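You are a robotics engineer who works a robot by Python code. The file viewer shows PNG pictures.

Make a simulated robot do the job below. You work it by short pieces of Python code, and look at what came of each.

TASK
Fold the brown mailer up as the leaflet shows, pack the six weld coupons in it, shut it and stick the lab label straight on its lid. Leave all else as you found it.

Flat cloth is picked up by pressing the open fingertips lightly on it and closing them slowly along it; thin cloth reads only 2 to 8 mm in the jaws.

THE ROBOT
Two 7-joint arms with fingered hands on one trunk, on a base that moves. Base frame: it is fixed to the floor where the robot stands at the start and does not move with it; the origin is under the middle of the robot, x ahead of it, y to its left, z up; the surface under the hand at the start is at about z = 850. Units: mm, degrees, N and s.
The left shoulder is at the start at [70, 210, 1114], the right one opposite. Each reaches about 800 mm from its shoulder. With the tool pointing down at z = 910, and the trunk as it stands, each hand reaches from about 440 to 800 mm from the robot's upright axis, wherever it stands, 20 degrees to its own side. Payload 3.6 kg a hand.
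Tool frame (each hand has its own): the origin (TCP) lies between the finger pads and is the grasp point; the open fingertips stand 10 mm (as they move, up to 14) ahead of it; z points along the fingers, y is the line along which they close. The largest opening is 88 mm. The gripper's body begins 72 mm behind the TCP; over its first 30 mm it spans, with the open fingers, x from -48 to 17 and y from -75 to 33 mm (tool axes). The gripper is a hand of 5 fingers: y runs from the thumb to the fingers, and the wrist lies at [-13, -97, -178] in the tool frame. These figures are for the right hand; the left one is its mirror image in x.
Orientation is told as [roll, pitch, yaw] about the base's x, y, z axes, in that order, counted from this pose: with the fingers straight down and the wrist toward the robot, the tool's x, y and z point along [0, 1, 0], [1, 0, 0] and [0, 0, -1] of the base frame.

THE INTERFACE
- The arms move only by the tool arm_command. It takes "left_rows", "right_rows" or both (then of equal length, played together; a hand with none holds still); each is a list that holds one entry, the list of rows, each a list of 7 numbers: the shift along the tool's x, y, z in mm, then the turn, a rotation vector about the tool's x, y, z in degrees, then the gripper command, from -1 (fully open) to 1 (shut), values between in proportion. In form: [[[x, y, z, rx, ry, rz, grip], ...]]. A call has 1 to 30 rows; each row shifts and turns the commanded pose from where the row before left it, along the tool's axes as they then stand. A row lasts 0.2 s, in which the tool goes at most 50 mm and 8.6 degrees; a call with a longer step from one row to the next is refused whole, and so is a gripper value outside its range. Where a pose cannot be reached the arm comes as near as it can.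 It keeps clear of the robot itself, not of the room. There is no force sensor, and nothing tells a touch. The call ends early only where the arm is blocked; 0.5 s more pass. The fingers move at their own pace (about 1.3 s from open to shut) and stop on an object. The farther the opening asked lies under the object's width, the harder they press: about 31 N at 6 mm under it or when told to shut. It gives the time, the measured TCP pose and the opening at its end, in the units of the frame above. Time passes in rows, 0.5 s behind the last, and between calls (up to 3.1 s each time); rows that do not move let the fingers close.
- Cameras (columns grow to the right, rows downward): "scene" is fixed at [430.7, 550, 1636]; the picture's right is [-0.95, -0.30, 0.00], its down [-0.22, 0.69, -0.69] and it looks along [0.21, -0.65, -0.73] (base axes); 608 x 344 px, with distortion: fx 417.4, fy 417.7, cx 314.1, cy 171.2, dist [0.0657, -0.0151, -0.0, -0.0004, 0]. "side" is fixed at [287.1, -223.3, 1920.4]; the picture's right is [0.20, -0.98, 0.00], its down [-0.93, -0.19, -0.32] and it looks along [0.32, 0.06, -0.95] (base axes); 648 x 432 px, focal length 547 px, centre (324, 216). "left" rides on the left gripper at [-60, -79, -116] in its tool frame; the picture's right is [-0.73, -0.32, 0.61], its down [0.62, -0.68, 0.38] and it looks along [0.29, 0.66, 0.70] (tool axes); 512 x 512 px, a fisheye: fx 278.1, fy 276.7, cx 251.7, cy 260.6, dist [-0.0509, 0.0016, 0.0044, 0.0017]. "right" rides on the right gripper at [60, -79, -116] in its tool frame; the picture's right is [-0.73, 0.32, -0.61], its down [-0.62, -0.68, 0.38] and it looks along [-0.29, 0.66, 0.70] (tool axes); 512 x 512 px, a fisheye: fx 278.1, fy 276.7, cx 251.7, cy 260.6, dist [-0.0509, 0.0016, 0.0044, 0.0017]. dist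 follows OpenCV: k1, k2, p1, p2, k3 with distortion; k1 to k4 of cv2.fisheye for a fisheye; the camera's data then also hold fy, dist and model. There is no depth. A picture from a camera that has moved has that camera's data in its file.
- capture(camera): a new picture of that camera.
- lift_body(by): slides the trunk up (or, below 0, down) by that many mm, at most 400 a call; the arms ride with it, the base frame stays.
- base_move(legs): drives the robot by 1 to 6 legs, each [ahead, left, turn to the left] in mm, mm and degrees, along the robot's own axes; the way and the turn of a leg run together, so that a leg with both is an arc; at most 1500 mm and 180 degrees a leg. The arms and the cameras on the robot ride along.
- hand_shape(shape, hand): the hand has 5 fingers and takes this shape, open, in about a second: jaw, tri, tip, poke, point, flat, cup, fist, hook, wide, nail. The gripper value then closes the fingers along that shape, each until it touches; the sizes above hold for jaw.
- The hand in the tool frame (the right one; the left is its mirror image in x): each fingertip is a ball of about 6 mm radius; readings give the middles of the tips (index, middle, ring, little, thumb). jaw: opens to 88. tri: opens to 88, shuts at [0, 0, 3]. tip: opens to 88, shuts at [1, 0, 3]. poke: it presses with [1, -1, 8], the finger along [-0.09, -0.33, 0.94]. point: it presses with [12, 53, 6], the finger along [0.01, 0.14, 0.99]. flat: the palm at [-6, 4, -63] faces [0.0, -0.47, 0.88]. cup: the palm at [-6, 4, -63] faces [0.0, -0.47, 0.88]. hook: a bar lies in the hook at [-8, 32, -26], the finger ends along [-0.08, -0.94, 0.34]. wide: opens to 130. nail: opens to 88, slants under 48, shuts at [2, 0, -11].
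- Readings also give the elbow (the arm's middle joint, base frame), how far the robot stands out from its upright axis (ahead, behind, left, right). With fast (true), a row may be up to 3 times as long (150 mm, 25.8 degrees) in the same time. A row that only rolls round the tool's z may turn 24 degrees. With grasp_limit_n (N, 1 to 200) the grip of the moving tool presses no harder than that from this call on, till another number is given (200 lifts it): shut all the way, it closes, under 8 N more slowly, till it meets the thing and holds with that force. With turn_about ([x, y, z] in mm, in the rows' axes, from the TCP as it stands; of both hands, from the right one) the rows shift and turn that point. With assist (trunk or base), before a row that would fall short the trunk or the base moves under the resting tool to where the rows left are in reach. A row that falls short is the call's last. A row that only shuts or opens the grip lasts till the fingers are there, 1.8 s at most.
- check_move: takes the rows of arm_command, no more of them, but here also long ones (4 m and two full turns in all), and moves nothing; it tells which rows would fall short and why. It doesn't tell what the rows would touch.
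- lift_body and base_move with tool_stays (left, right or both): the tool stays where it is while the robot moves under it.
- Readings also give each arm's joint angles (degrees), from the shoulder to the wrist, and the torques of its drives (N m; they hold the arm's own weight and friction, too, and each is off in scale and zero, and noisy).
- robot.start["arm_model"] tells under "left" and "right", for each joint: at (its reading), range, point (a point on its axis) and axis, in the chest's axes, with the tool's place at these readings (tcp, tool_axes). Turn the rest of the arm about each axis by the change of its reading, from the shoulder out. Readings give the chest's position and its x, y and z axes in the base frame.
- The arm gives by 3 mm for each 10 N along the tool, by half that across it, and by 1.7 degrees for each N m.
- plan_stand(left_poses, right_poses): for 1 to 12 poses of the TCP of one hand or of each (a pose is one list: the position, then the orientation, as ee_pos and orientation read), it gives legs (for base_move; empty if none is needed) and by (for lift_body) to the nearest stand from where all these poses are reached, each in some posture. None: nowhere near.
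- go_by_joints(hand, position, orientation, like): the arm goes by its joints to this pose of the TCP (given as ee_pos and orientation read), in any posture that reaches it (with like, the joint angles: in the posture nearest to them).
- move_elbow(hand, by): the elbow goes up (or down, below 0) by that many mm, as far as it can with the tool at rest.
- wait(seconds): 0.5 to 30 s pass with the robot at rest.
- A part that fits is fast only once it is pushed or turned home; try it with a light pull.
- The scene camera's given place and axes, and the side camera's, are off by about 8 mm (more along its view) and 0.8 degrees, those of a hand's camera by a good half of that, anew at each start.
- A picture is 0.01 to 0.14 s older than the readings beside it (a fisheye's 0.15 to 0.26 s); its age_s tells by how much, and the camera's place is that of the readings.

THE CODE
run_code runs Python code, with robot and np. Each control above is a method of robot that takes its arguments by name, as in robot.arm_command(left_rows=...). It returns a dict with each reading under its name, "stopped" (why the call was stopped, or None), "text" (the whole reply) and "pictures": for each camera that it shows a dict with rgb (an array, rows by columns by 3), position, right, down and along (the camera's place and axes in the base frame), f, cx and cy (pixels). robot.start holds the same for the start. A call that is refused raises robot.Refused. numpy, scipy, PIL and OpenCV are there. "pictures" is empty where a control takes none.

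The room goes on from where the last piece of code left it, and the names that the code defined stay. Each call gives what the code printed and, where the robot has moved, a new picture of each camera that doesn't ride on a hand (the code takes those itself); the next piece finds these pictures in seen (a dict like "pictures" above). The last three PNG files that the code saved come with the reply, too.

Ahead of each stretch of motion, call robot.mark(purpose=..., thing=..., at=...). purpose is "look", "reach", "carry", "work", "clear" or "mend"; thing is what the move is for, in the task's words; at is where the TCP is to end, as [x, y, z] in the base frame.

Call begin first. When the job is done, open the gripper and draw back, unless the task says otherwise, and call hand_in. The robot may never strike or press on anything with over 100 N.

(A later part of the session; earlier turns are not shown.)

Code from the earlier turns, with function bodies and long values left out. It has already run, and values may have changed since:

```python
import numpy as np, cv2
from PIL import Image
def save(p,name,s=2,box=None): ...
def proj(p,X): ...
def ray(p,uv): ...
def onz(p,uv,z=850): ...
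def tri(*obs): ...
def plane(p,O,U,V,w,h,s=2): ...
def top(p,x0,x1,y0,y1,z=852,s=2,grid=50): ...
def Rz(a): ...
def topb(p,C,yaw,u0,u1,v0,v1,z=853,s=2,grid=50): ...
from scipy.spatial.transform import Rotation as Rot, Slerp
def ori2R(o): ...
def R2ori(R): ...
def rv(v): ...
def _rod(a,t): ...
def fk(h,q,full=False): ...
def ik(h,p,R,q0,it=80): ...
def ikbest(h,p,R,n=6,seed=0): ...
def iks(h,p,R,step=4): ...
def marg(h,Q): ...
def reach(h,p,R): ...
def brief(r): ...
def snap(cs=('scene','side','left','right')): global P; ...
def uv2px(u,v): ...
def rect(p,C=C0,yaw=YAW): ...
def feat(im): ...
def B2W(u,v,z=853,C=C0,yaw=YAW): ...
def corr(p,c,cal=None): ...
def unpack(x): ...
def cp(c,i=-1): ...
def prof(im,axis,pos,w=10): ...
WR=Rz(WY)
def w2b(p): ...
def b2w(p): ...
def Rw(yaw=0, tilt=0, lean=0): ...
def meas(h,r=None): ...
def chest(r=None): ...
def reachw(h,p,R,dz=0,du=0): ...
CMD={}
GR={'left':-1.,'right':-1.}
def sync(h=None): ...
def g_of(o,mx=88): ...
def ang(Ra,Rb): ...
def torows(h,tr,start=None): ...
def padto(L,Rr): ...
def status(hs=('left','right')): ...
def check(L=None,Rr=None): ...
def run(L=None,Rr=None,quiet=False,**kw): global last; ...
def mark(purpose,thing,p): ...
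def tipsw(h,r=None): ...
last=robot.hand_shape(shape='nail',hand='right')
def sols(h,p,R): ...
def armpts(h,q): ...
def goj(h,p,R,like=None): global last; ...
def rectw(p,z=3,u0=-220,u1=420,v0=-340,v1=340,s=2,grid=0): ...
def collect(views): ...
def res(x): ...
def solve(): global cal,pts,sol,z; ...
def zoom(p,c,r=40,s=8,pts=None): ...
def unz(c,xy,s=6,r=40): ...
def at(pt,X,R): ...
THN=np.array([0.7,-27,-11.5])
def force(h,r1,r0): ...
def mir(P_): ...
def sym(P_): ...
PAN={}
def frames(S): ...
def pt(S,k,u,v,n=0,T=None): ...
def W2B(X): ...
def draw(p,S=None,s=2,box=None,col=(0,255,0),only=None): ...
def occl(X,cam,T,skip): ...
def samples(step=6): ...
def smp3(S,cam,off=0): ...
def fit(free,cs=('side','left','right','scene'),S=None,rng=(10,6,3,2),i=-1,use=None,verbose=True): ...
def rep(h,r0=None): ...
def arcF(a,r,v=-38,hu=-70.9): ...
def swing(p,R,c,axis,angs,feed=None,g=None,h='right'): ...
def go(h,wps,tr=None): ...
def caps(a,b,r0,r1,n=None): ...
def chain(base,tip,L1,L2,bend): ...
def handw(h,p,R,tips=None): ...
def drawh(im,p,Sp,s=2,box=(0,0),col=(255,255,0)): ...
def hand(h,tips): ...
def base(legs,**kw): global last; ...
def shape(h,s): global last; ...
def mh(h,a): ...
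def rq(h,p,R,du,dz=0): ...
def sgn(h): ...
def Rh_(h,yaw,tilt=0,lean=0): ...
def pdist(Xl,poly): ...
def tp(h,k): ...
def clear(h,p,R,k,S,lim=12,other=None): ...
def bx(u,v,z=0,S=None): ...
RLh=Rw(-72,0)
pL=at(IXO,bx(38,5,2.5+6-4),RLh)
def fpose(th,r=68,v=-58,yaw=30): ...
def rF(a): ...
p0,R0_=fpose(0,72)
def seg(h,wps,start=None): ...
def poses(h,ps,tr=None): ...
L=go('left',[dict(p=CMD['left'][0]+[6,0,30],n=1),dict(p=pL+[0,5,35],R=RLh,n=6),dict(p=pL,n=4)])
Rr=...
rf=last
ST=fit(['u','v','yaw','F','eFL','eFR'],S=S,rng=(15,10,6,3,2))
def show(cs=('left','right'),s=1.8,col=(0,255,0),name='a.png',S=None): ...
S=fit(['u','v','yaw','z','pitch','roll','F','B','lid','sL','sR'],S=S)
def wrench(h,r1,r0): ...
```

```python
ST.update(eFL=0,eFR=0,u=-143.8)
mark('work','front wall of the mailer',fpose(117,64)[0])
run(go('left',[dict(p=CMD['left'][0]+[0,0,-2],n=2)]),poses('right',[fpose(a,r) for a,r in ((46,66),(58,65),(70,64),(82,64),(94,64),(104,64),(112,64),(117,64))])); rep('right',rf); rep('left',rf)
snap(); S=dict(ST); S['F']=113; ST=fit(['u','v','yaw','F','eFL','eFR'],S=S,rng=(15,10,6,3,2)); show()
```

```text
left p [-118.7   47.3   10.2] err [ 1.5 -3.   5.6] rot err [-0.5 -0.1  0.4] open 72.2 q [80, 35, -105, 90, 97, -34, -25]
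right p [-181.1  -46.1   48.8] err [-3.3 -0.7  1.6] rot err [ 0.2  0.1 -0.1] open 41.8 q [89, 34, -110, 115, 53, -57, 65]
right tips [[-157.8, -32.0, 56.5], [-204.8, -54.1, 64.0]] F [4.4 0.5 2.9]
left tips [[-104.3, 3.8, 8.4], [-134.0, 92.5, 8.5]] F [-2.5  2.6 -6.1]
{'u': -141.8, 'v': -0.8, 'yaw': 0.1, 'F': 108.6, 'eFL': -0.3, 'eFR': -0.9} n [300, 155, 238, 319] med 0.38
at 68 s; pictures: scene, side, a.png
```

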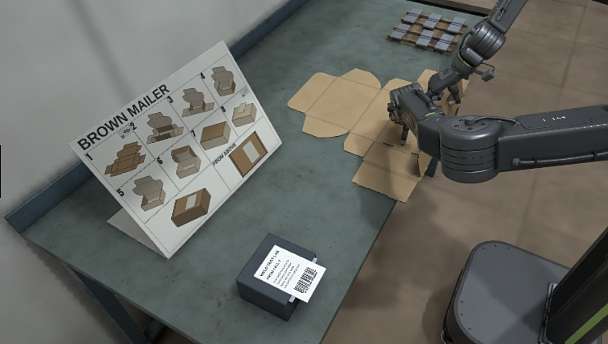

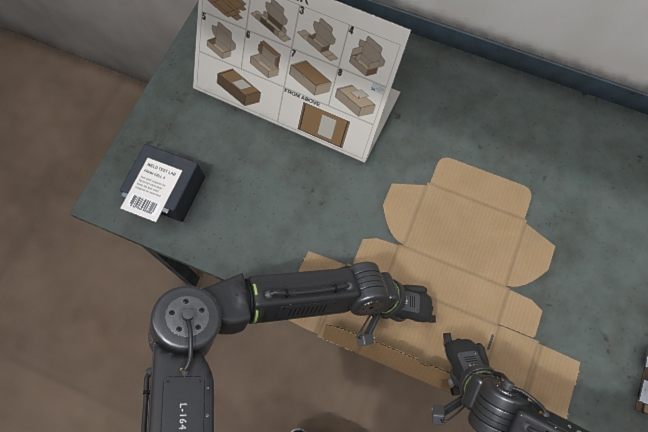

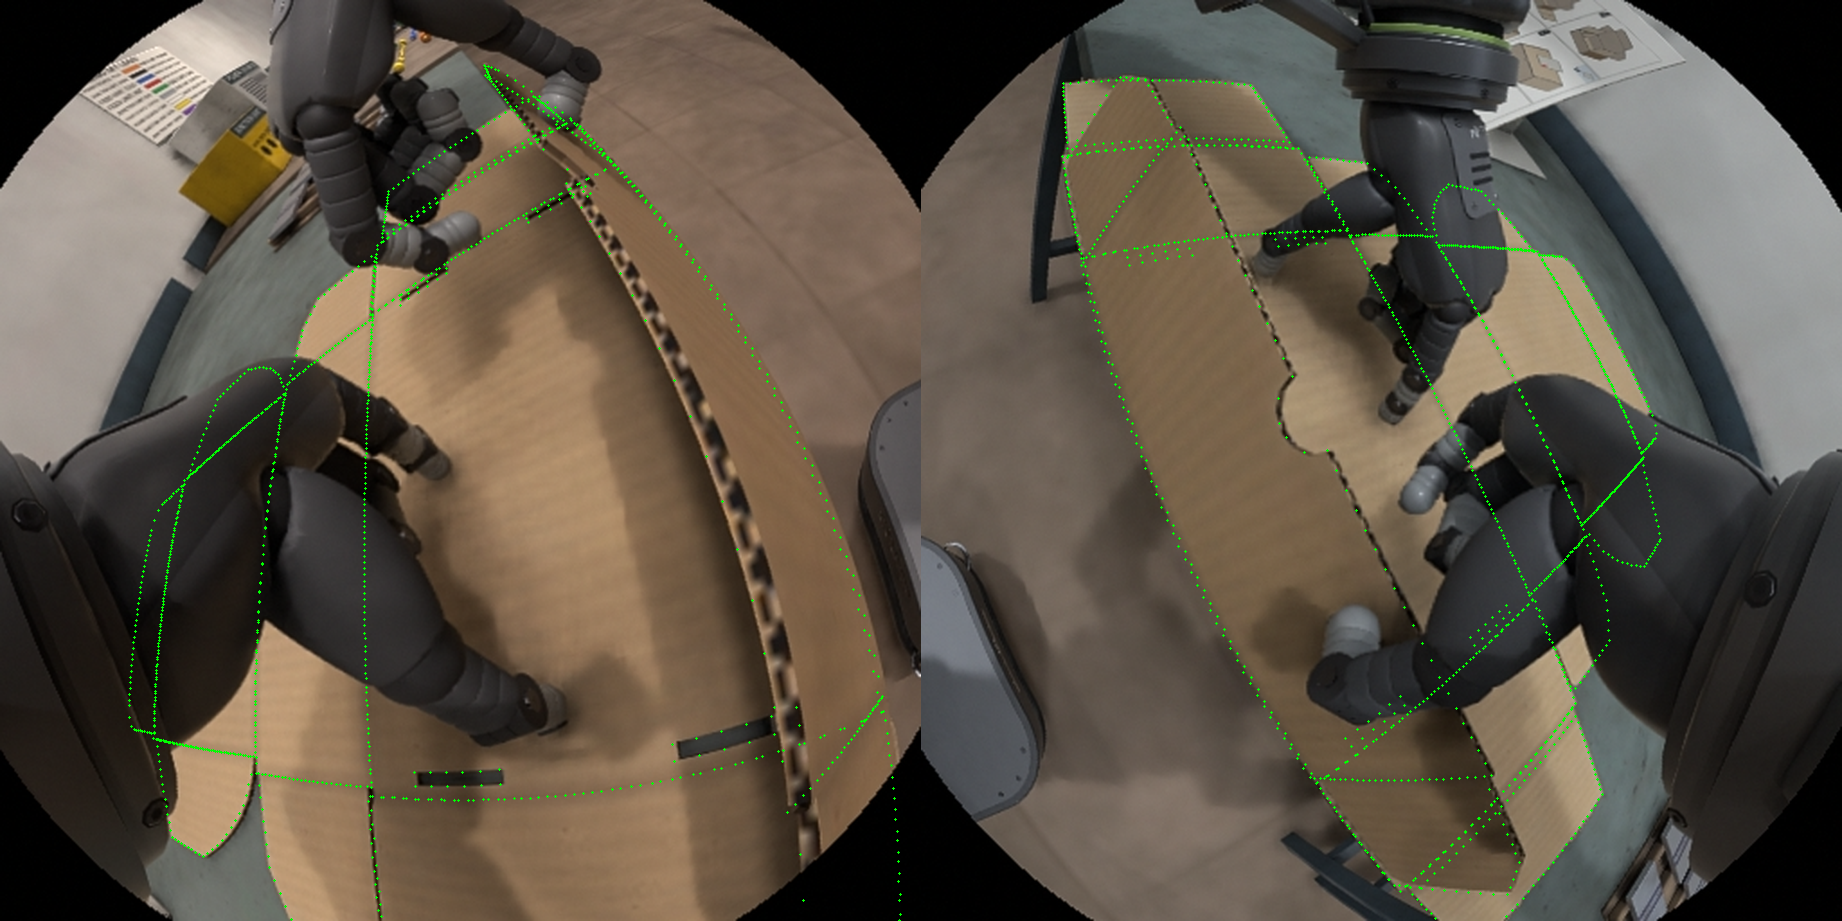

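```python
mark('work','front wall of the mailer',fpose(62,66)[0])
run(None,poses('right',[fpose(a,r) for a,r in ((105,64),(91,65),(76,66),(62,66))])); rep('right',rf)
snap()
for f0 in (65,80,95):
    S=dict(ST); S.update(F=f0,eFL=0,eFR=0); S=fit(['u','v','yaw','F'],S=S,rng=(15,10,6,3,2))
    if f0==80: ST=S
show()
```

```text
left p [-118.8   47.6   10.2] err [ 1.3 -2.7  5.6] rot err [-0.5 -0.1  0.4] open 72.2 q [80, 35, -105, 90, 97, -34, -25]
right p [-232.9  -48.3   47.7] err [-0.3 -2.6  1.2] rot err [ 0.3  0.1 -0. ] open 41.8 q [81, 41, -110, 132, 23, -63, 82]
right tips [[-211.7, -35.5, 61.4], [-257.9, -61.9, 57.1]] F [ 3.   2.4 -2.9]
{'u': -142.0, 'v': -0.7, 'yaw': 0.1, 'F': 69.1} n [311, 183, 145, 299] med 0.37
{'u': -142.0, 'v': -0.7, 'yaw': 0.1, 'F': 85.4} n [300, 174, 134, 302] med 0.39
{'u': -141.9, 'v': -0.7, 'yaw': 0.1, 'F': 99.2} n [295, 187, 129, 303] med 0.38
at 70 s; pictures: scene, side, a.png
```

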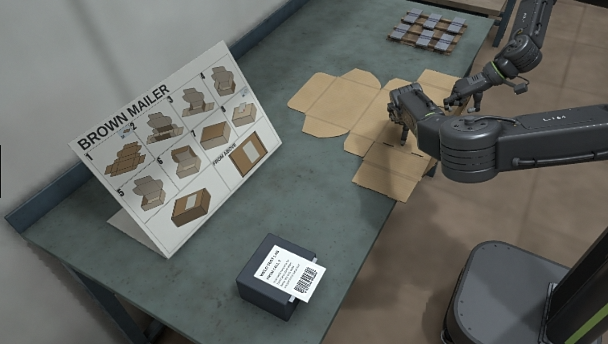

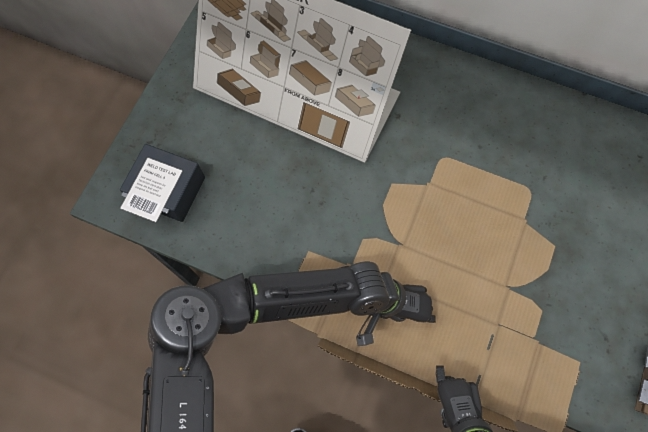

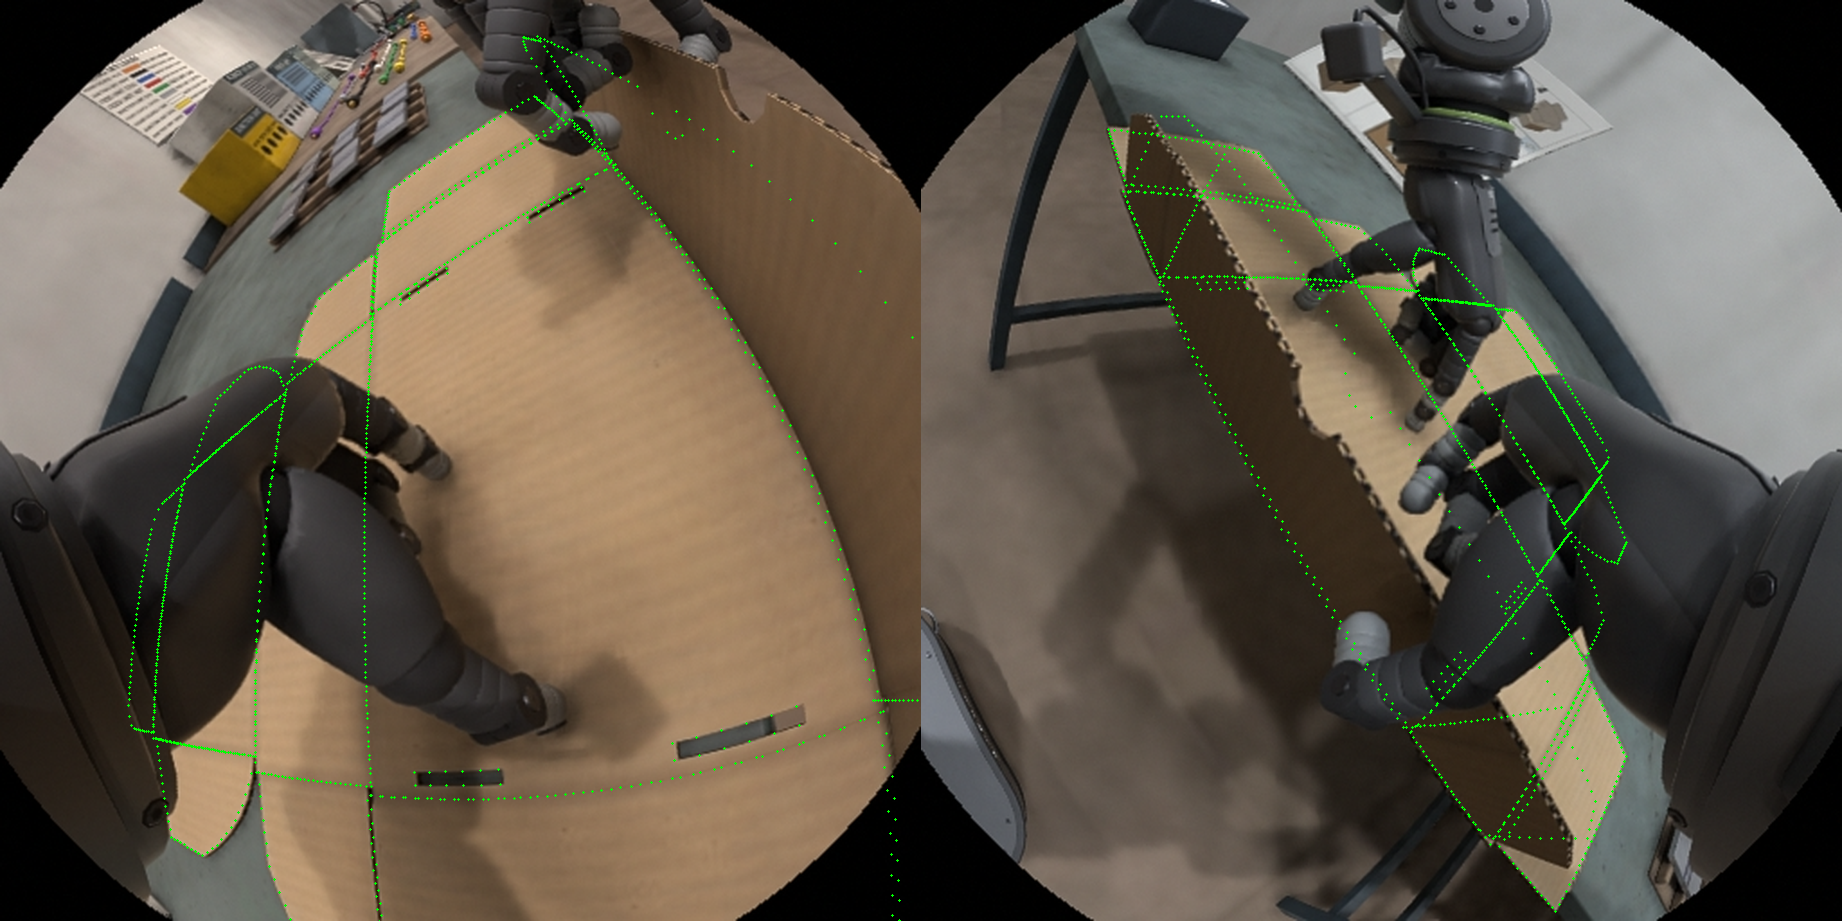

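```python
S=dict(ST); S.update(F=69); ST=fit(['u','v','yaw','F'],S=S)
def fpose(th,r=68,v=-58,yaw=30):
    a=np.radians(th); X=bx(-76.8-r*np.cos(a)-8.7*np.sin(a),v,1.25+r*np.sin(a)-8.7*np.cos(a)); R=Rz(yaw)@Rw(0,np.interp(th,[0,90,150],[24,-3,-12])); return at(THN,X,R),R
HL=handw('left',*meas('left'))
for a in (131,140):
    S=dict(ST); S['F']=a; print(a,clear('right',*fpose(a,64,-70,24),'nail40',S,other=HL),clear('left',*meas('left'),last['left_fingertips'],S,lim=25))
mark('work','front wall of the mailer',fpose(137,64,-70,24)[0])
run(None,poses('right',[fpose(a,64,v,y) for a,v,y in ((76,-68,27),(90,-70,24),(104,-70,24),(116,-70,24),(126,-70,24),(133,-70,24),(137,-70,24))])); rep('right',rf)
snap(); S=dict(ST); S['F']=130; S=fit(['u','v','yaw','F'],S=S,rng=(15,10,6,3,2)); show(S=S,name='b.png')
run(None,poses('right',[fpose(a,64,-70,24) for a in (124,109,94,80)]))
snap()
for f0 in (80,90):
    S=dict(ST); S.update(F=f0); S=fit(['u','v','yaw','F'],S=S,rng=(15,10,6,3,2))
ST=S; show()
```

```text
{'u': -142.0, 'v': -0.7, 'yaw': 0.1, 'F': 69.3} n [309, 178, 149, 300] med 0.37
131 {'F': (0, (0, -27, -11)), 'other': 24} {'floor': (-1, (0, -47, 1)), 'F': (24, (-1, -28, -52)), 'sL': (18, (0, -47, 1)), 'table': 1}
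140 {'F': (0, (0, -26, -11)), 'other': 20} {'floor': (-1, (0, -47, 1)), 'F': (16, (-1, -33, -42)), 'sL': (18, (0, -47, 1)), 'table': 1}
left p [-119.2   47.5   10.4] err [ 0.9 -2.8  5.8] rot err [-0.7 -0.2  0.2] open 72.9 q [80, 35, -105, 90, 98, -34, -26]
right p [-156.3  -63.5   35.9] err [-1.2 -2.   0.7] rot err [ 0.2  0.1 -0.1] open 41.6 q [88, 33, -109, 108, 56, -57, 64]
right tips [[-131.3, -51.8, 42.5], [-179.5, -72.1, 52.5]] F [6.8 0.1 1.5]
{'u': -141.2, 'v': -0.6, 'yaw': 0.4, 'F': 133.9} n [298, 141, 204, 332] med 0.4
left p [-118.8   47.4   10.5] err [ 1.4 -2.9  5.9] rot err [-0.7 -0.1  0.2] open 71.3 q [80, 36, -104, 90, 98, -34, -26]
right p [-212.8  -61.1   53.3] err [ 0.6 -0.6  2. ] rot err [ 0.4 -0.1 -0.3] open 41.7 q [86, 40, -110, 128, 35, -64, 82]
{'u': -141.3, 'v': -0.8, 'yaw': 0.5, 'F': 73.8} n [262, 173, 186, 293] med 0.36
{'u': -141.4, 'v': -0.8, 'yaw': 0.6, 'F': 90.2} n [266, 190, 216, 309] med 0.37
at 76 s; pictures: scene, side, b.png, a.png
```

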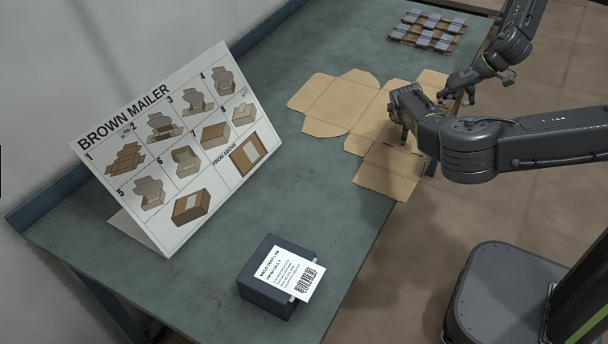

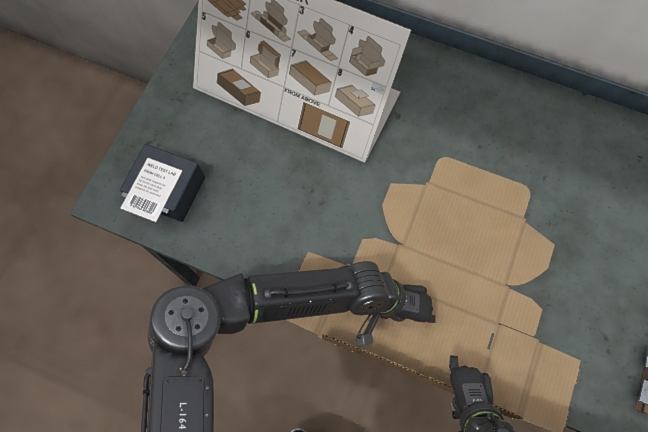

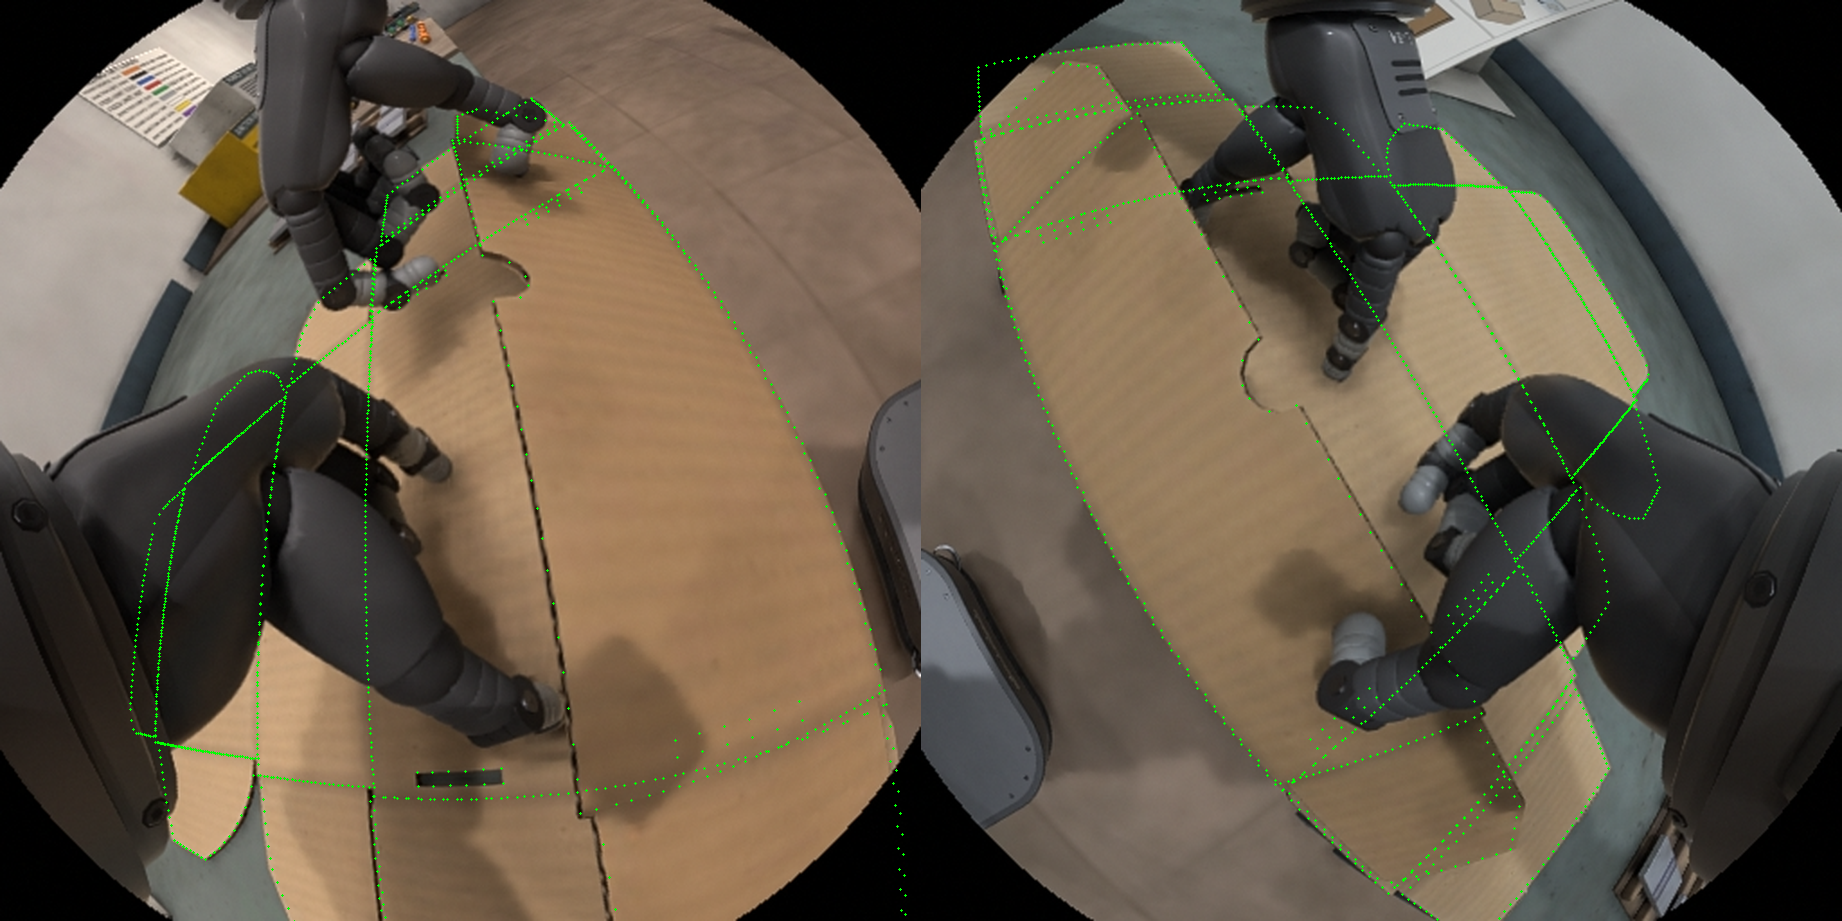

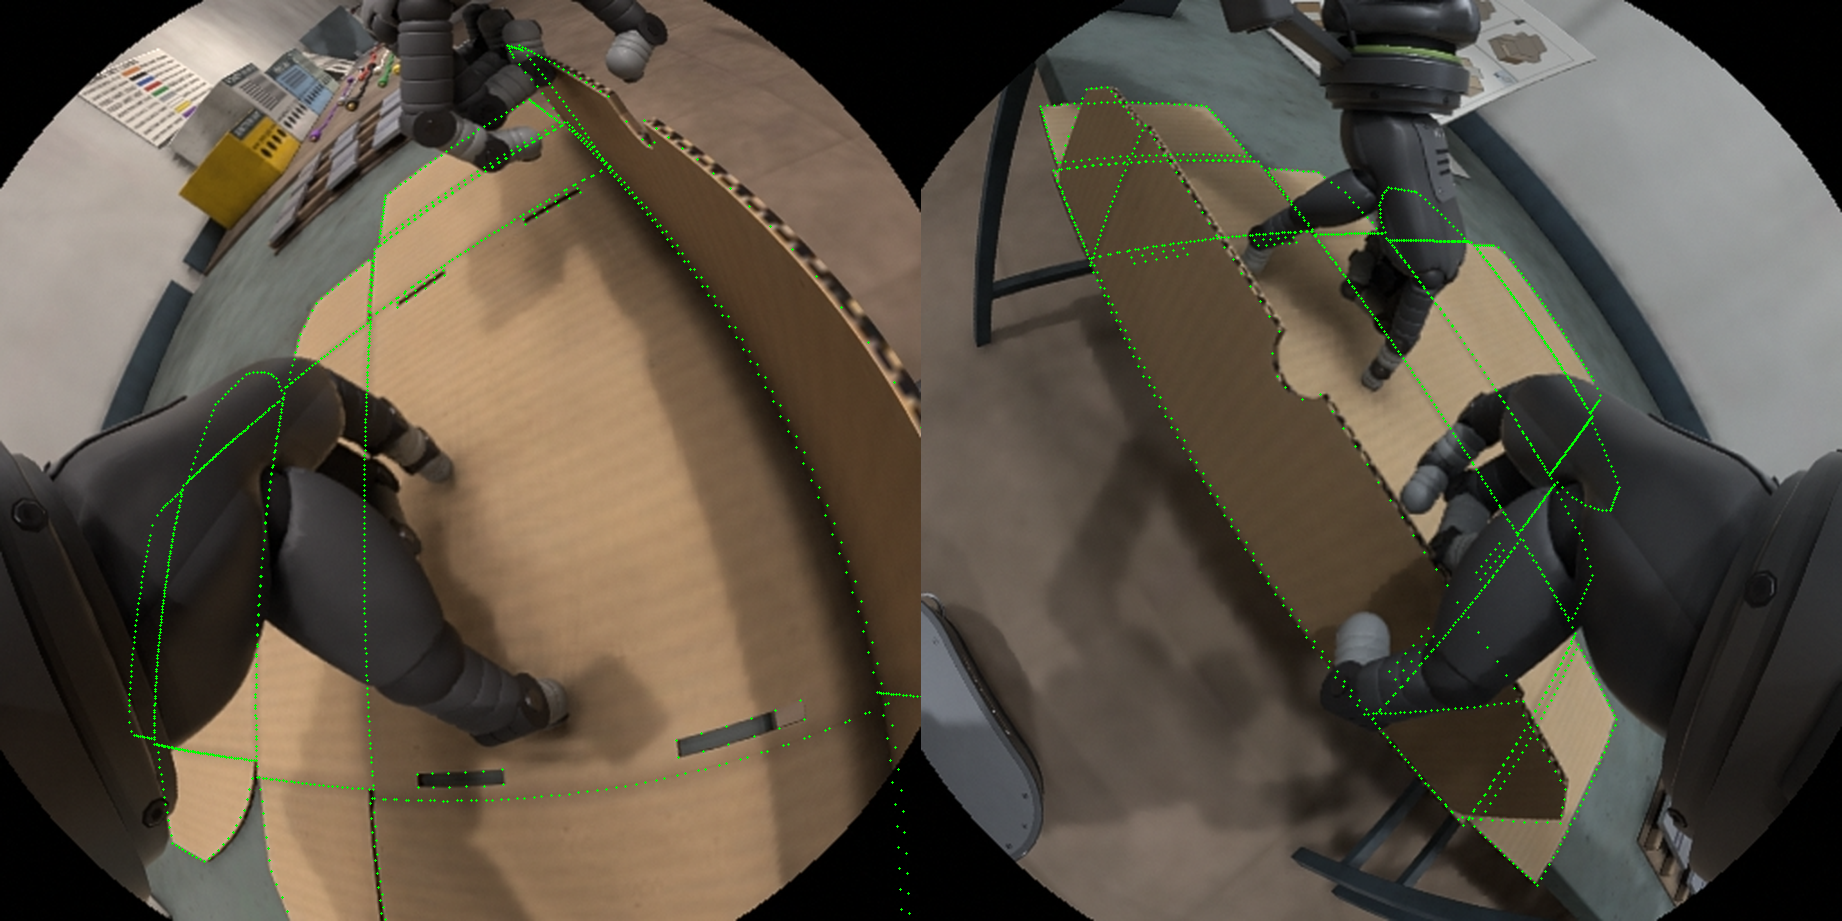

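```python
FD=np.array([0,.88,.47]); FD/=np.linalg.norm(FD); FN=np.array([0,FD[2],-FD[1]])  # finger direction, dorsal normal (tool)
FTL=np.array([8.6,90,-17.])
def flatpose(S,s_,v,psi,beta,rho,gap=0):
    T=frames(S); k='lid' if s_>77.7 else 'B'; Rp,t=T[k]; n=Rp[:,2]; es=Rp[:,0]; ev=Rp[:,1]
    X=Rp@[76.8+s_,v,-1.25-6.5-gap]+t
    d0=-ev*np.cos(np.radians(psi))+es*np.sin(np.radians(psi)); d=d0*np.cos(np.radians(beta))+n*np.sin(np.radians(beta))
    m=n-d*(n@d); m/=np.linalg.norm(m); m=rv(d*rho)@m
    R=np.stack([d,m,np.cross(d,m)],1)@np.stack([FD,FN,np.cross(FD,FN)],1).T
    return X-R@FTL,R
def mind(h,p,R,k,S,names=None,excl=None):
    H=handw(h,p,R,tp(h,k)); T=frames(S); out={}
    m=np.ones(len(H),bool) if excl is None else np.linalg.norm(H[:,:3]-excl[0],axis=1)>excl[1]
    for nm in names or PAN:
        Rp,t=T[nm]; out[nm]=(pdist((H[m,:3]-t)@Rp,PAN[nm][3])-H[m,3]).min()
    out['table']=(np.hypot(np.maximum(-191-H[:,0],0),np.maximum(H[:,2],0))-H[:,3]).min()
    return out
_hc={}
_hand0=hand
def hand(h,tips):
    key=(h,np.asarray(tips,float).tobytes())
    if key not in _hc: _hc[key]=_hand0(h,tips)
    return _hc[key]
import itertools,time
t0=time.time()
for th in (15,25,40,60,90,115,134):
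    S=dict(ST); S['B']=th; S['lid']=min(th,26+(th-26)*.165)*.25; rows=[]
    for psi,beta,rho in itertools.product((-30,-15,0,15,30,45),(-10,0,10,20,30),(-60,-40,-20,0,20,40)):
        p,R=flatpose(S,100,88,psi,beta,rho); X=p+R@FTL
        d=mind('left',p,R,'flat',S,['B','lid','eBL','wL','sL','iL','eFL'],(X,28)); c=min(d.values())
        if c>-6: rows.append((c,psi,beta,rho,min(d,key=d.get),p,R))
    rows.sort(key=lambda r:-r[0]); out=[]
    for r in rows[:45]:
        ms=[reachw('left',r[5],r[6],dz,du)[0] for du,dz in ((0,-80),(70,-80))]
        if max(ms)>3: out.append((round(r[0]),r[1:5],ms))
    print(th,len(rows),out[:12])
print(time.time()-t0)
```

```text
15 0 []
25 2 []
40 10 [(-5, (0, 10, -20, 'eBL'), [-99, 12]), (-6, (0, 0, -60, 'wL'), [-99, 7])]
60 20 [(-1, (-15, 20, 20, 'wL'), [-99, 6]), (-3, (-15, 20, 0, 'wL'), [-99, 7]), (-5, (0, 10, -20, 'eBL'), [5, 24]), (-6, (0, 10, -60, 'wL'), [-99, 8]), (-6, (0, 0, -60, 'wL'), [9, 25])]
90 27 [(6, (-15, 30, 20, 'wL'), [-9, 10]), (6, (-30, 30, 20, 'lid'), [4, 19]), (2, (-15, 30, 0, 'wL'), [0, 16]), (2, (-30, 30, 0, 'wL'), [10, 24]), (2, (0, 30, 0, 'wL'), [-99, 5]), (-1, (0, 20, 20, 'wL'), [-1, 13]), (-1, (-15, 20, 20, 'wL'), [12, 24]), (-1, (-30, 20, 20, 'wL'), [23, 33]), (-2, (0, 30, -20, 'wL'), [-99, 9]), (-2, (-15, 30, -20, 'wL'), [1, 18]), (-2, (-30, 30, -20, 'wL'), [11, 24]), (-3, (-30, 20, 0, 'wL'), [28, 37])]
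115 35 [(6, (-30, 30, 20, 'lid'), [33, 38]), (6, (-15, 30, 20, 'wL'), [16, 25]), (6, (0, 30, 20, 'wL'), [-4, 7]), (2, (-15, 30, 0, 'wL'), [25, 34]), (2, (-30, 30, 0, 'wL'), [39, 35]), (2, (0, 30, 0, 'wL'), [5, 17]), (-1, (-30, 20, 20, 'wL'), [44, 30]), (-1, (-15, 20, 20, 'wL'), [26, 34]), (-1, (0, 20, 20, 'wL'), [5, 15]), (-2, (-30, 30, -20, 'wL'), [41, 33]), (-2, (-15, 30, -20, 'wL'), [31, 39]), (-2, (0, 30, -20, 'wL'), [13, 24])]
134 42 [(6, (-15, 30, 20, 'wL'), [27, 34]), (6, (0, 30, 20, 'wL'), [4, 14]), (6, (-30, 30, 20, 'lid'), [38, 22]), (2, (-15, 30, 0, 'wL'), [38, 31]), (2, (0, 30, 0, 'wL'), [15, 24]), (2, (-30, 30, 0, 'wL'), [34, 18]), (-1, (-15, 20, 20, 'wL'), [31, 33]), (-1, (0, 20, 20, 'wL'), [8, 16]), (-1, (-30, 20, 20, 'wL'), [34, 18]), (-2, (0, 30, -20, 'wL'), [25, 33]), (-2, (-30, 30, -20, 'wL'), [31, 15]), (-2, (-15, 30, -20, 'wL'), [44, 27])]
6.445732831954956
at 76 s; pictures: none, as the robot has not moved
```

```python
def reachs(h,p,R,st):
    du,dv,turn,dz=st; c,A=chest(); c=c+[0,0,dz]+WR@[du,dv,0]; A=Rz(turn)@A
    return reach(h,A.T@(w2b(p)-c),A.T@WR@R)
def Sb(th,lid=0,w=0):
    S=dict(ST); S.update(B=th,lid=lid,wL=w); return S
def lever(phi,S=None):
    S=dict(S or ST); e=-191-S['u']; a=np.radians(phi); S['pitch']=-phi; S['u']+=-e*np.cos(a)+e; S['z']=-e*np.sin(a); return S
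# start pose in the table frame: fingers sloping 12 deg down under the wing
def flatw(X,psi,slope,rho=0):
    d=np.array([np.sin(np.radians(psi))*np.cos(np.radians(slope)),-np.cos(np.radians(psi))*np.cos(np.radians(slope)),-np.sin(np.radians(slope))])
    m=np.array([0,0,1.]); m=m-d*(m@d); m/=np.linalg.norm(m); m=rv(d*rho)@m
    R=np.stack([d,m,np.cross(d,m)],1)@np.stack([FD,FN,np.cross(FD,FN)],1).T
    return np.asarray(X)-R@FTL,R
SL=lever(11); SL['B']=-3
p0,R0_=flatw(bx(225,118,10),28,12); print('start',clear('left',p0,R0_,'flat',SL,lim=15))
KEY=[(20,140,115,25,-12,0),(35,130,108,15,0,0),(55,120,98,3,10,0),(75,110,92,-10,18,8),(95,102,88,-18,24,12),(115,100,88,-18,27,15),(134,100,88,-15,28,15)]
LP=[(p0,R0_)]
for th,s_,v,psi,beta,rho in KEY:
    S=Sb(th); p,R=flatpose(S,s_,v,psi,beta,rho); LP.append((p,R)); print(th,p.round(0),clear('left',p,R,'flat',S,lim=8))
RPs=[(bx(-19,-10,10),Rw(10,0)),(bx(-19,-10,18),Rw(10,11)),(bx(-85,40,10),Rw(90,0,-42)),(bx(-85,40,10),Rw(90,0,42))]
for st in [(0,0,0,0),(0,0,-20,0),(0,60,-25,0),(30,60,-25,0),(30,60,-25,-40),(30,100,-30,0),(50,100,-35,-20),(50,60,-25,0)]:
    print(st,[reachs('left',p,R,st)[0] for p,R in LP],[reachs('right',p,R,st)[0] for p,R in RPs])
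print([(RPs[k][1][:,2].round(2)) for k in (2,3)])
```

```text
start {'eBL': (9, (-28, 21, -49)), 'wL': (-2, (-8, 51, -52)), 'table': 4}
20 [ 42. 186. -11.] {'lid': (4, (8, 90, -17)), 'eBL': (-6, (-33, 29, -44)), 'wL': (-7, (8, 65, -32))}
35 [ 56. 176.   7.] {'lid': (0, (8, 89, -17)), 'eBL': (-1, (-33, 48, -40)), 'iL': (-3, (-64, -86, -124)), 'wL': (-8, (8, 47, -46)), 'table': -9}
55 [ 59. 159.  46.] {'lid': (0, (8, 90, -16)), 'eBL': (7, (-33, 47, -40)), 'wL': (-8, (-7, 57, -50)), 'table': -4}
75 [ 47. 142.  93.] {'lid': (0, (8, 90, -17)), 'wL': (-1, (-7, 75, -37))}
95 [ 13. 127. 127.] {'lid': (0, (8, 90, -16)), 'wL': (2, (-7, 75, -37))}
115 [-33. 122. 147.] {'lid': (0, (8, 90, -16)), 'wL': (4, (-7, 75, -37))}
134 [-80. 121. 148.] {'lid': (0, (8, 90, -17)), 'wL': (5, (-7, 75, -37))}
(0, 0, 0, 0) [-99, 39, -99, -99, -99, 5, 18, 25] [21, 14, 22, 18]
(0, 0, -20, 0) [41, 52, 28, 9, 6, 15, 23, 27] [21, 21, 33, -99]
(0, 60, -25, 0) [51, 61, 39, 21, 18, 25, 32, 36] [25, 26, 35, -99]
(30, 60, -25, 0) [56, 58, 43, 26, 23, 29, 36, 35] [25, 24, 29, 0]
(30, 60, -25, -40) [55, 53, 46, 30, 25, 30, 36, 31] [25, 25, 24, 1]
(30, 100, -30, 0) [61, 53, 49, 32, 29, 35, 39, 31] [27, 29, 30, -99]
(50, 100, -35, -20) [51, 43, 49, 36, 32, 37, 31, 23] [24, 27, 27, -12]
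(50, 60, -25, 0) [58, 53, 46, 29, 26, 32, 38, 31] [25, 21, 25, 6]
[array([ 0.67, -0.  , -0.74]), array([-0.67,  0.  , -0.74])]
at 76 s; pictures: none, as the robot has not moved
```

```python
STN=(20,60,-25,0)
def cost_flat(x,th,xref):
    S=Sb(th); p,R=flatpose(S,*x); X=p+R@FTL
    d=mind('left',p,R,'flat',S,['B','lid','eBL','wL','sL','iL','eFL'],(X,22))
    wl=np.interp(th,[20,60,95],[-9,-6,2])
    c=sum(max(0,9-d[k])**2 for k in ('sL','iL','eFL','table'))*2+max(0,4-d['eBL'])**2+max(0,wl-d['wL'])**2+max(0,1-d['B'])**2
    return c+(((np.array(x)-xref)/[6,4,5,6,8])**2).sum(),d
from scipy.optimize import minimize
KEY2=[]
for th,*x in [(22,145,118,22,-10,0),(35,135,110,14,-3,0)]+KEY[2:]:
    x=np.array(x,float); so=minimize(lambda y:cost_flat(y,th,x)[0],x,method='Powell',options=dict(xtol=.3,ftol=1e-2,maxfev=300))
    p,R=flatpose(Sb(th),*so.x); KEY2.append((th,*so.x)); print(th,so.x.round(0),{k:int(v) for k,v in cost_flat(so.x,th,x)[1].items() if v<15},reachs('left',p,R,STN)[0],p.round(0))
```

```text
22 [147. 118.  21. -10.   0.] {'lid': 10, 'eBL': 3, 'wL': -7} 56 [ 55. 191.  -6.]
35 [139. 110.  12.  -3.   0.] {'lid': 6, 'eBL': 5, 'wL': -8, 'table': 11} 44 [ 62. 182.  17.]
55 [131.  98.   1.  15.  -9.] {'lid': 0, 'eBL': 11, 'wL': -6, 'table': 9} 14 [ 63. 154.  47.]
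75 [110.  92. -10.  18.   8.] {'B': 13, 'lid': 3, 'wL': -1} 21 [ 47. 142.  93.]
95 [102.  88. -18.  24.  12.] {'B': 10, 'lid': 3, 'eBL': 12, 'wL': 2} 28 [ 13. 127. 127.]
115 [100.  88. -18.  27.  15.] {'B': 9, 'lid': 3, 'eBL': 11, 'wL': 4} 35 [-33. 122. 147.]
134 [100.  88. -15.  28.  15.] {'B': 9, 'lid': 3, 'eBL': 10, 'wL': 4} 37 [-80. 121. 148.]
at 76 s; pictures: none, as the robot has not moved
```

```python
mark('reach','back wall of the mailer',bx(150,215,40))
run(go('left',[dict(p=CMD['left'][0]+[5,5,30],n=2)]),quiet=True)
base([[6.6,63.4,-25]],tool_stays='both'); sync()
snap(); ST=fit(['u','v','yaw','F']); show()
```

```text
None chest [-619.9   52.4  354.8] turn -24.13
left p [-114.7   61.1   34.3] err [ 0.5  5.8 -0.3] rot err [0.1 0.3 0.7] open 83.0 q [84, 68, -111, 115, 72, -31, 7]
right p [-211.5  -55.8   51.4] err [1.9 4.8 0.1] rot err [-0.1  0.2  0.6] open 41.7 q [86, 20, -110, 114, 43, -52, 65]
{'u': -141.3, 'v': -0.6, 'yaw': 0.6, 'F': 89.9} n [267, 149, 173, 257] med 0.5
at 81 s; pictures: scene, side, a.png
```

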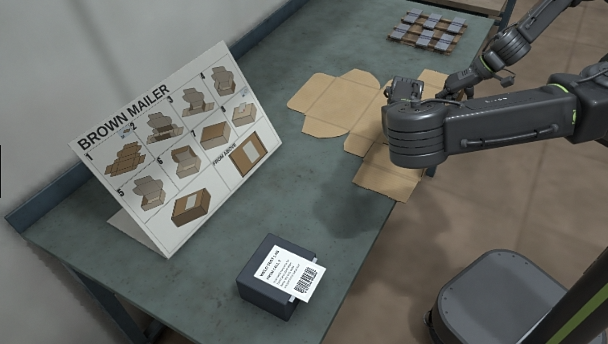

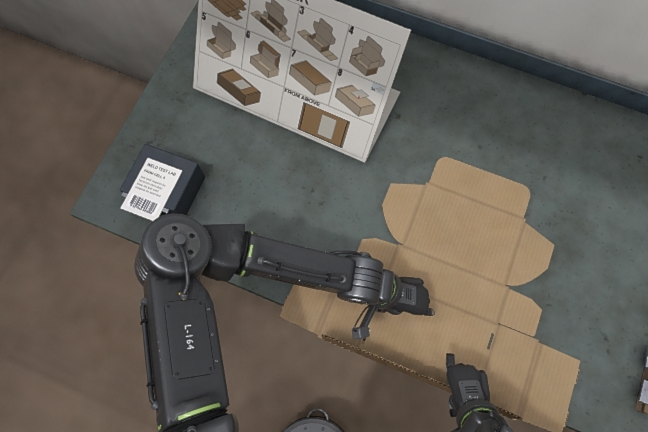

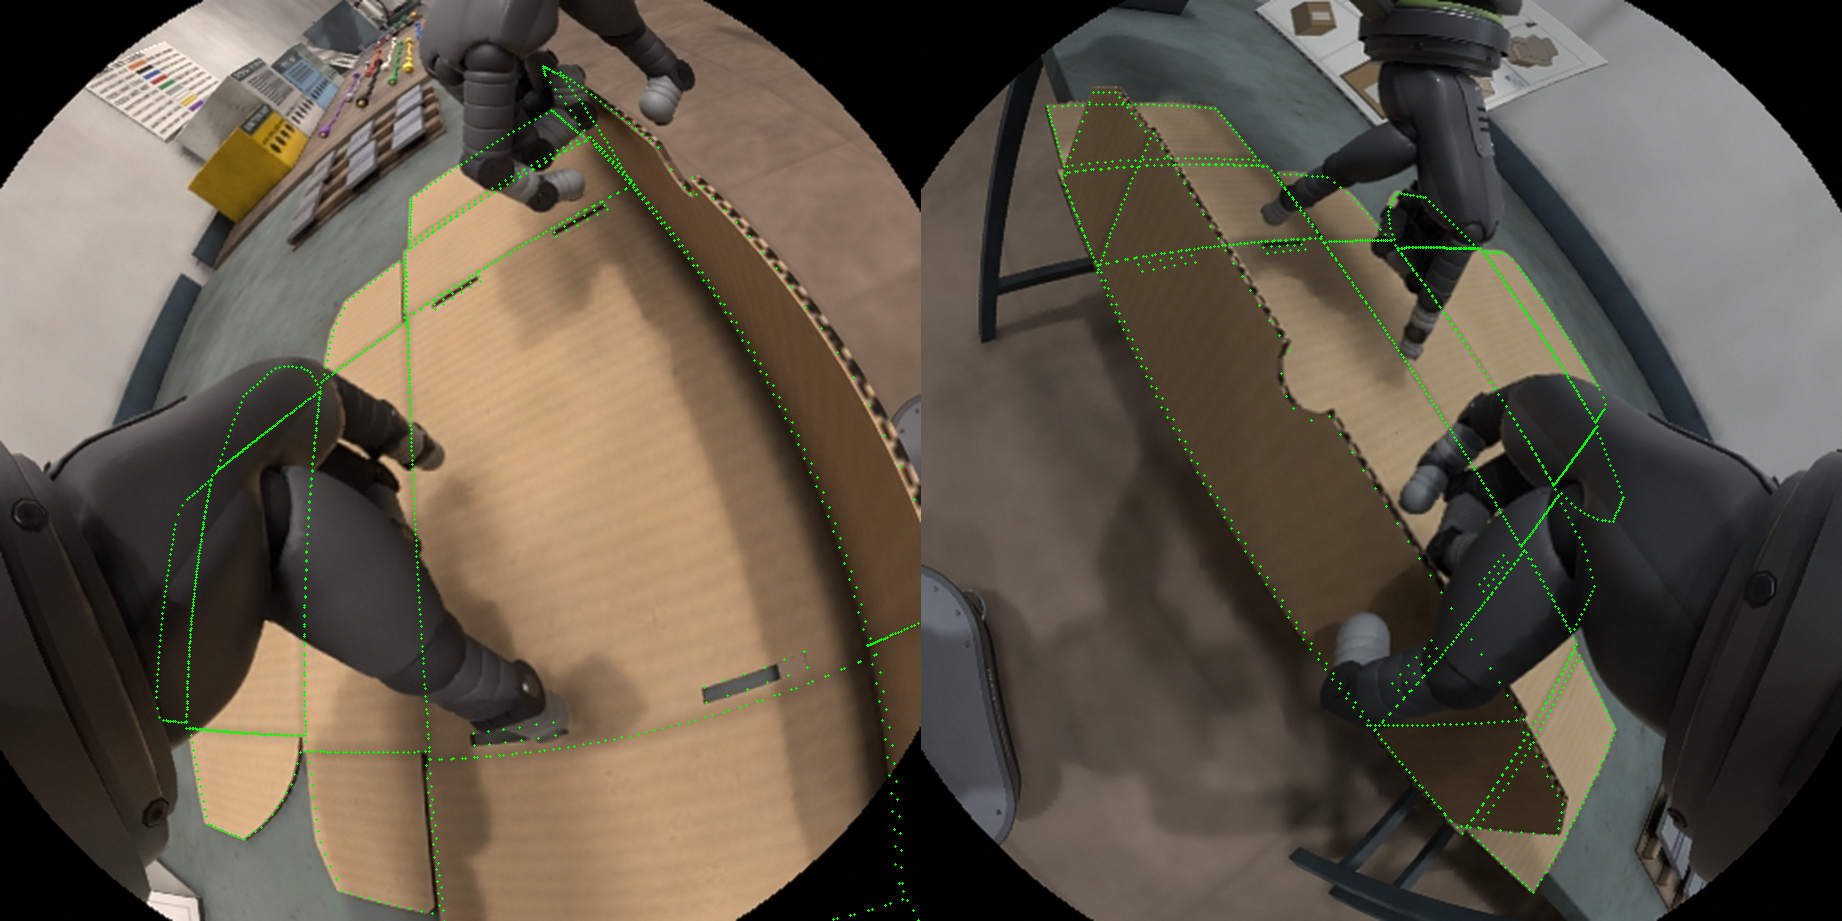

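```python
pS,RS=flatw(bx(225,118,10.5),28,13); dS=np.array([np.sin(np.radians(28)),-np.cos(np.radians(28)),0]); pPre=pS-85*dS
for f in (85,60,40,20,0): print(f,clear('left',pS-f*dS,RS,'flat',SL,lim=15),clear('left',pS-f*dS,RS,'flat',ST,lim=6) if f==85 else '')
NP=np.array([2,0,-11.]); Rp_=Rw(8,0); pP=at(NP,bx(-76.8,-58,64),Rp_)
L=go('left',[dict(p=[-100,130,60],R=Rw(-70,3),n=2),dict(p=pPre+[0,0,45],R=RS,n=4)])
Rr=go('right',[dict(p=pP,R=Rp_,g=g_of(22),n=5)])
check(go('left',[dict(p=pPre)],L),Rr)
mark('reach','back wall of the mailer',pPre)
run(L,Rr); shape('left','flat')
mark('reach','front wall of the mailer',pP)
run(go('left',[dict(p=pPre,n=5)]),go('right',[dict(g=1,n=1),dict(n=4)]),grasp_limit_n=15); print(last['left_fingertips'],last['right_fingertips'])
snap(); ST=fit(['u','v','yaw','F']); show()
```

```text
85 {'table': 4} {'table': 4}
60 {'eBL': (5, (-33, 48, -40)), 'table': 4} 
40 {'eBL': (5, (-33, 29, -44)), 'wL': (10, (-7, 75, -37)), 'table': 4} 
20 {'eBL': (6, (-33, 29, -44)), 'wL': (2, (-7, 61, -47)), 'table': 4} 
0 {'eBL': (8, (-28, 21, -49)), 'wL': (-3, (-8, 51, -52)), 'table': 4} 
every row is in reach
left fingertips at the last pose, as now bent (base frame): [[635.0, -211.0, 833.0], [625.0, -151.0, 859.0], [636.0, -142.0, 865.0], [645.0, -137.0, 870.0], [608.0, -119.0, 808.0]]
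right fingertips at the last pose, as now bent (base frame): [[374.0, -443.0, 915.0], [345.0, -449.0, 944.0], [342.0, -463.0, 950.0], [340.0, -473.0, 956.0], [322.0, -440.0, 916.0]]
left p [ -6.  263.8  18.4] err [-2.3  0.4  2.8] rot err [0.2 0.  0.3] open 86.0 q [69, 84, -101, 84, 159, -31, -90]
right p [-219.8  -62.3   53.8] err [-2.5 -1.   0.8] rot err [-0.3 -0.   0.2] open 23.6 q [84, 19, -106, 118, 38, -67, 81]
left flat [[-9.0, 77.8, -15.9], [8.8, 84.0, -10.6], [27.1, 74.5, -12.9], [46.8, 54.8, -23.7], [-41.1, 42.6, -36.7]] 0.1
left p [ -3.5 262.4 -28.1] err [ 0.2 -1.   1.3] rot err [-0.1 -0.3 -0. ] open 0.1 q [49, 79, -85, 78, 165, -31, -99]
right p [-219.8  -62.2   54.2] err [-2.5 -0.9  1.2] rot err [-0.3  0.1  0.1] open 0.0 q [84, 19, -106, 118, 38, -67, 81]
[[-8.9, 79.5, -18.8], [9.1, 89.2, -16.1], [27.2, 82.4, -20.0], [46.3, 63.7, -30.8], [-34.5, 47.1, -38.5]] [[3.4, 2.9, -10.7], [-6.5, -2.0, -46.5], [-21.1, -6.4, -53.3], [-30.1, -6.4, -57.9], [2.4, -9.7, -12.4]]
{'u': -146.1, 'v': -0.2, 'yaw': 2.1, 'F': 88.5} n [323, 251, 250, 270] med 0.36
at 87 s; pictures: scene, side, a.png
```

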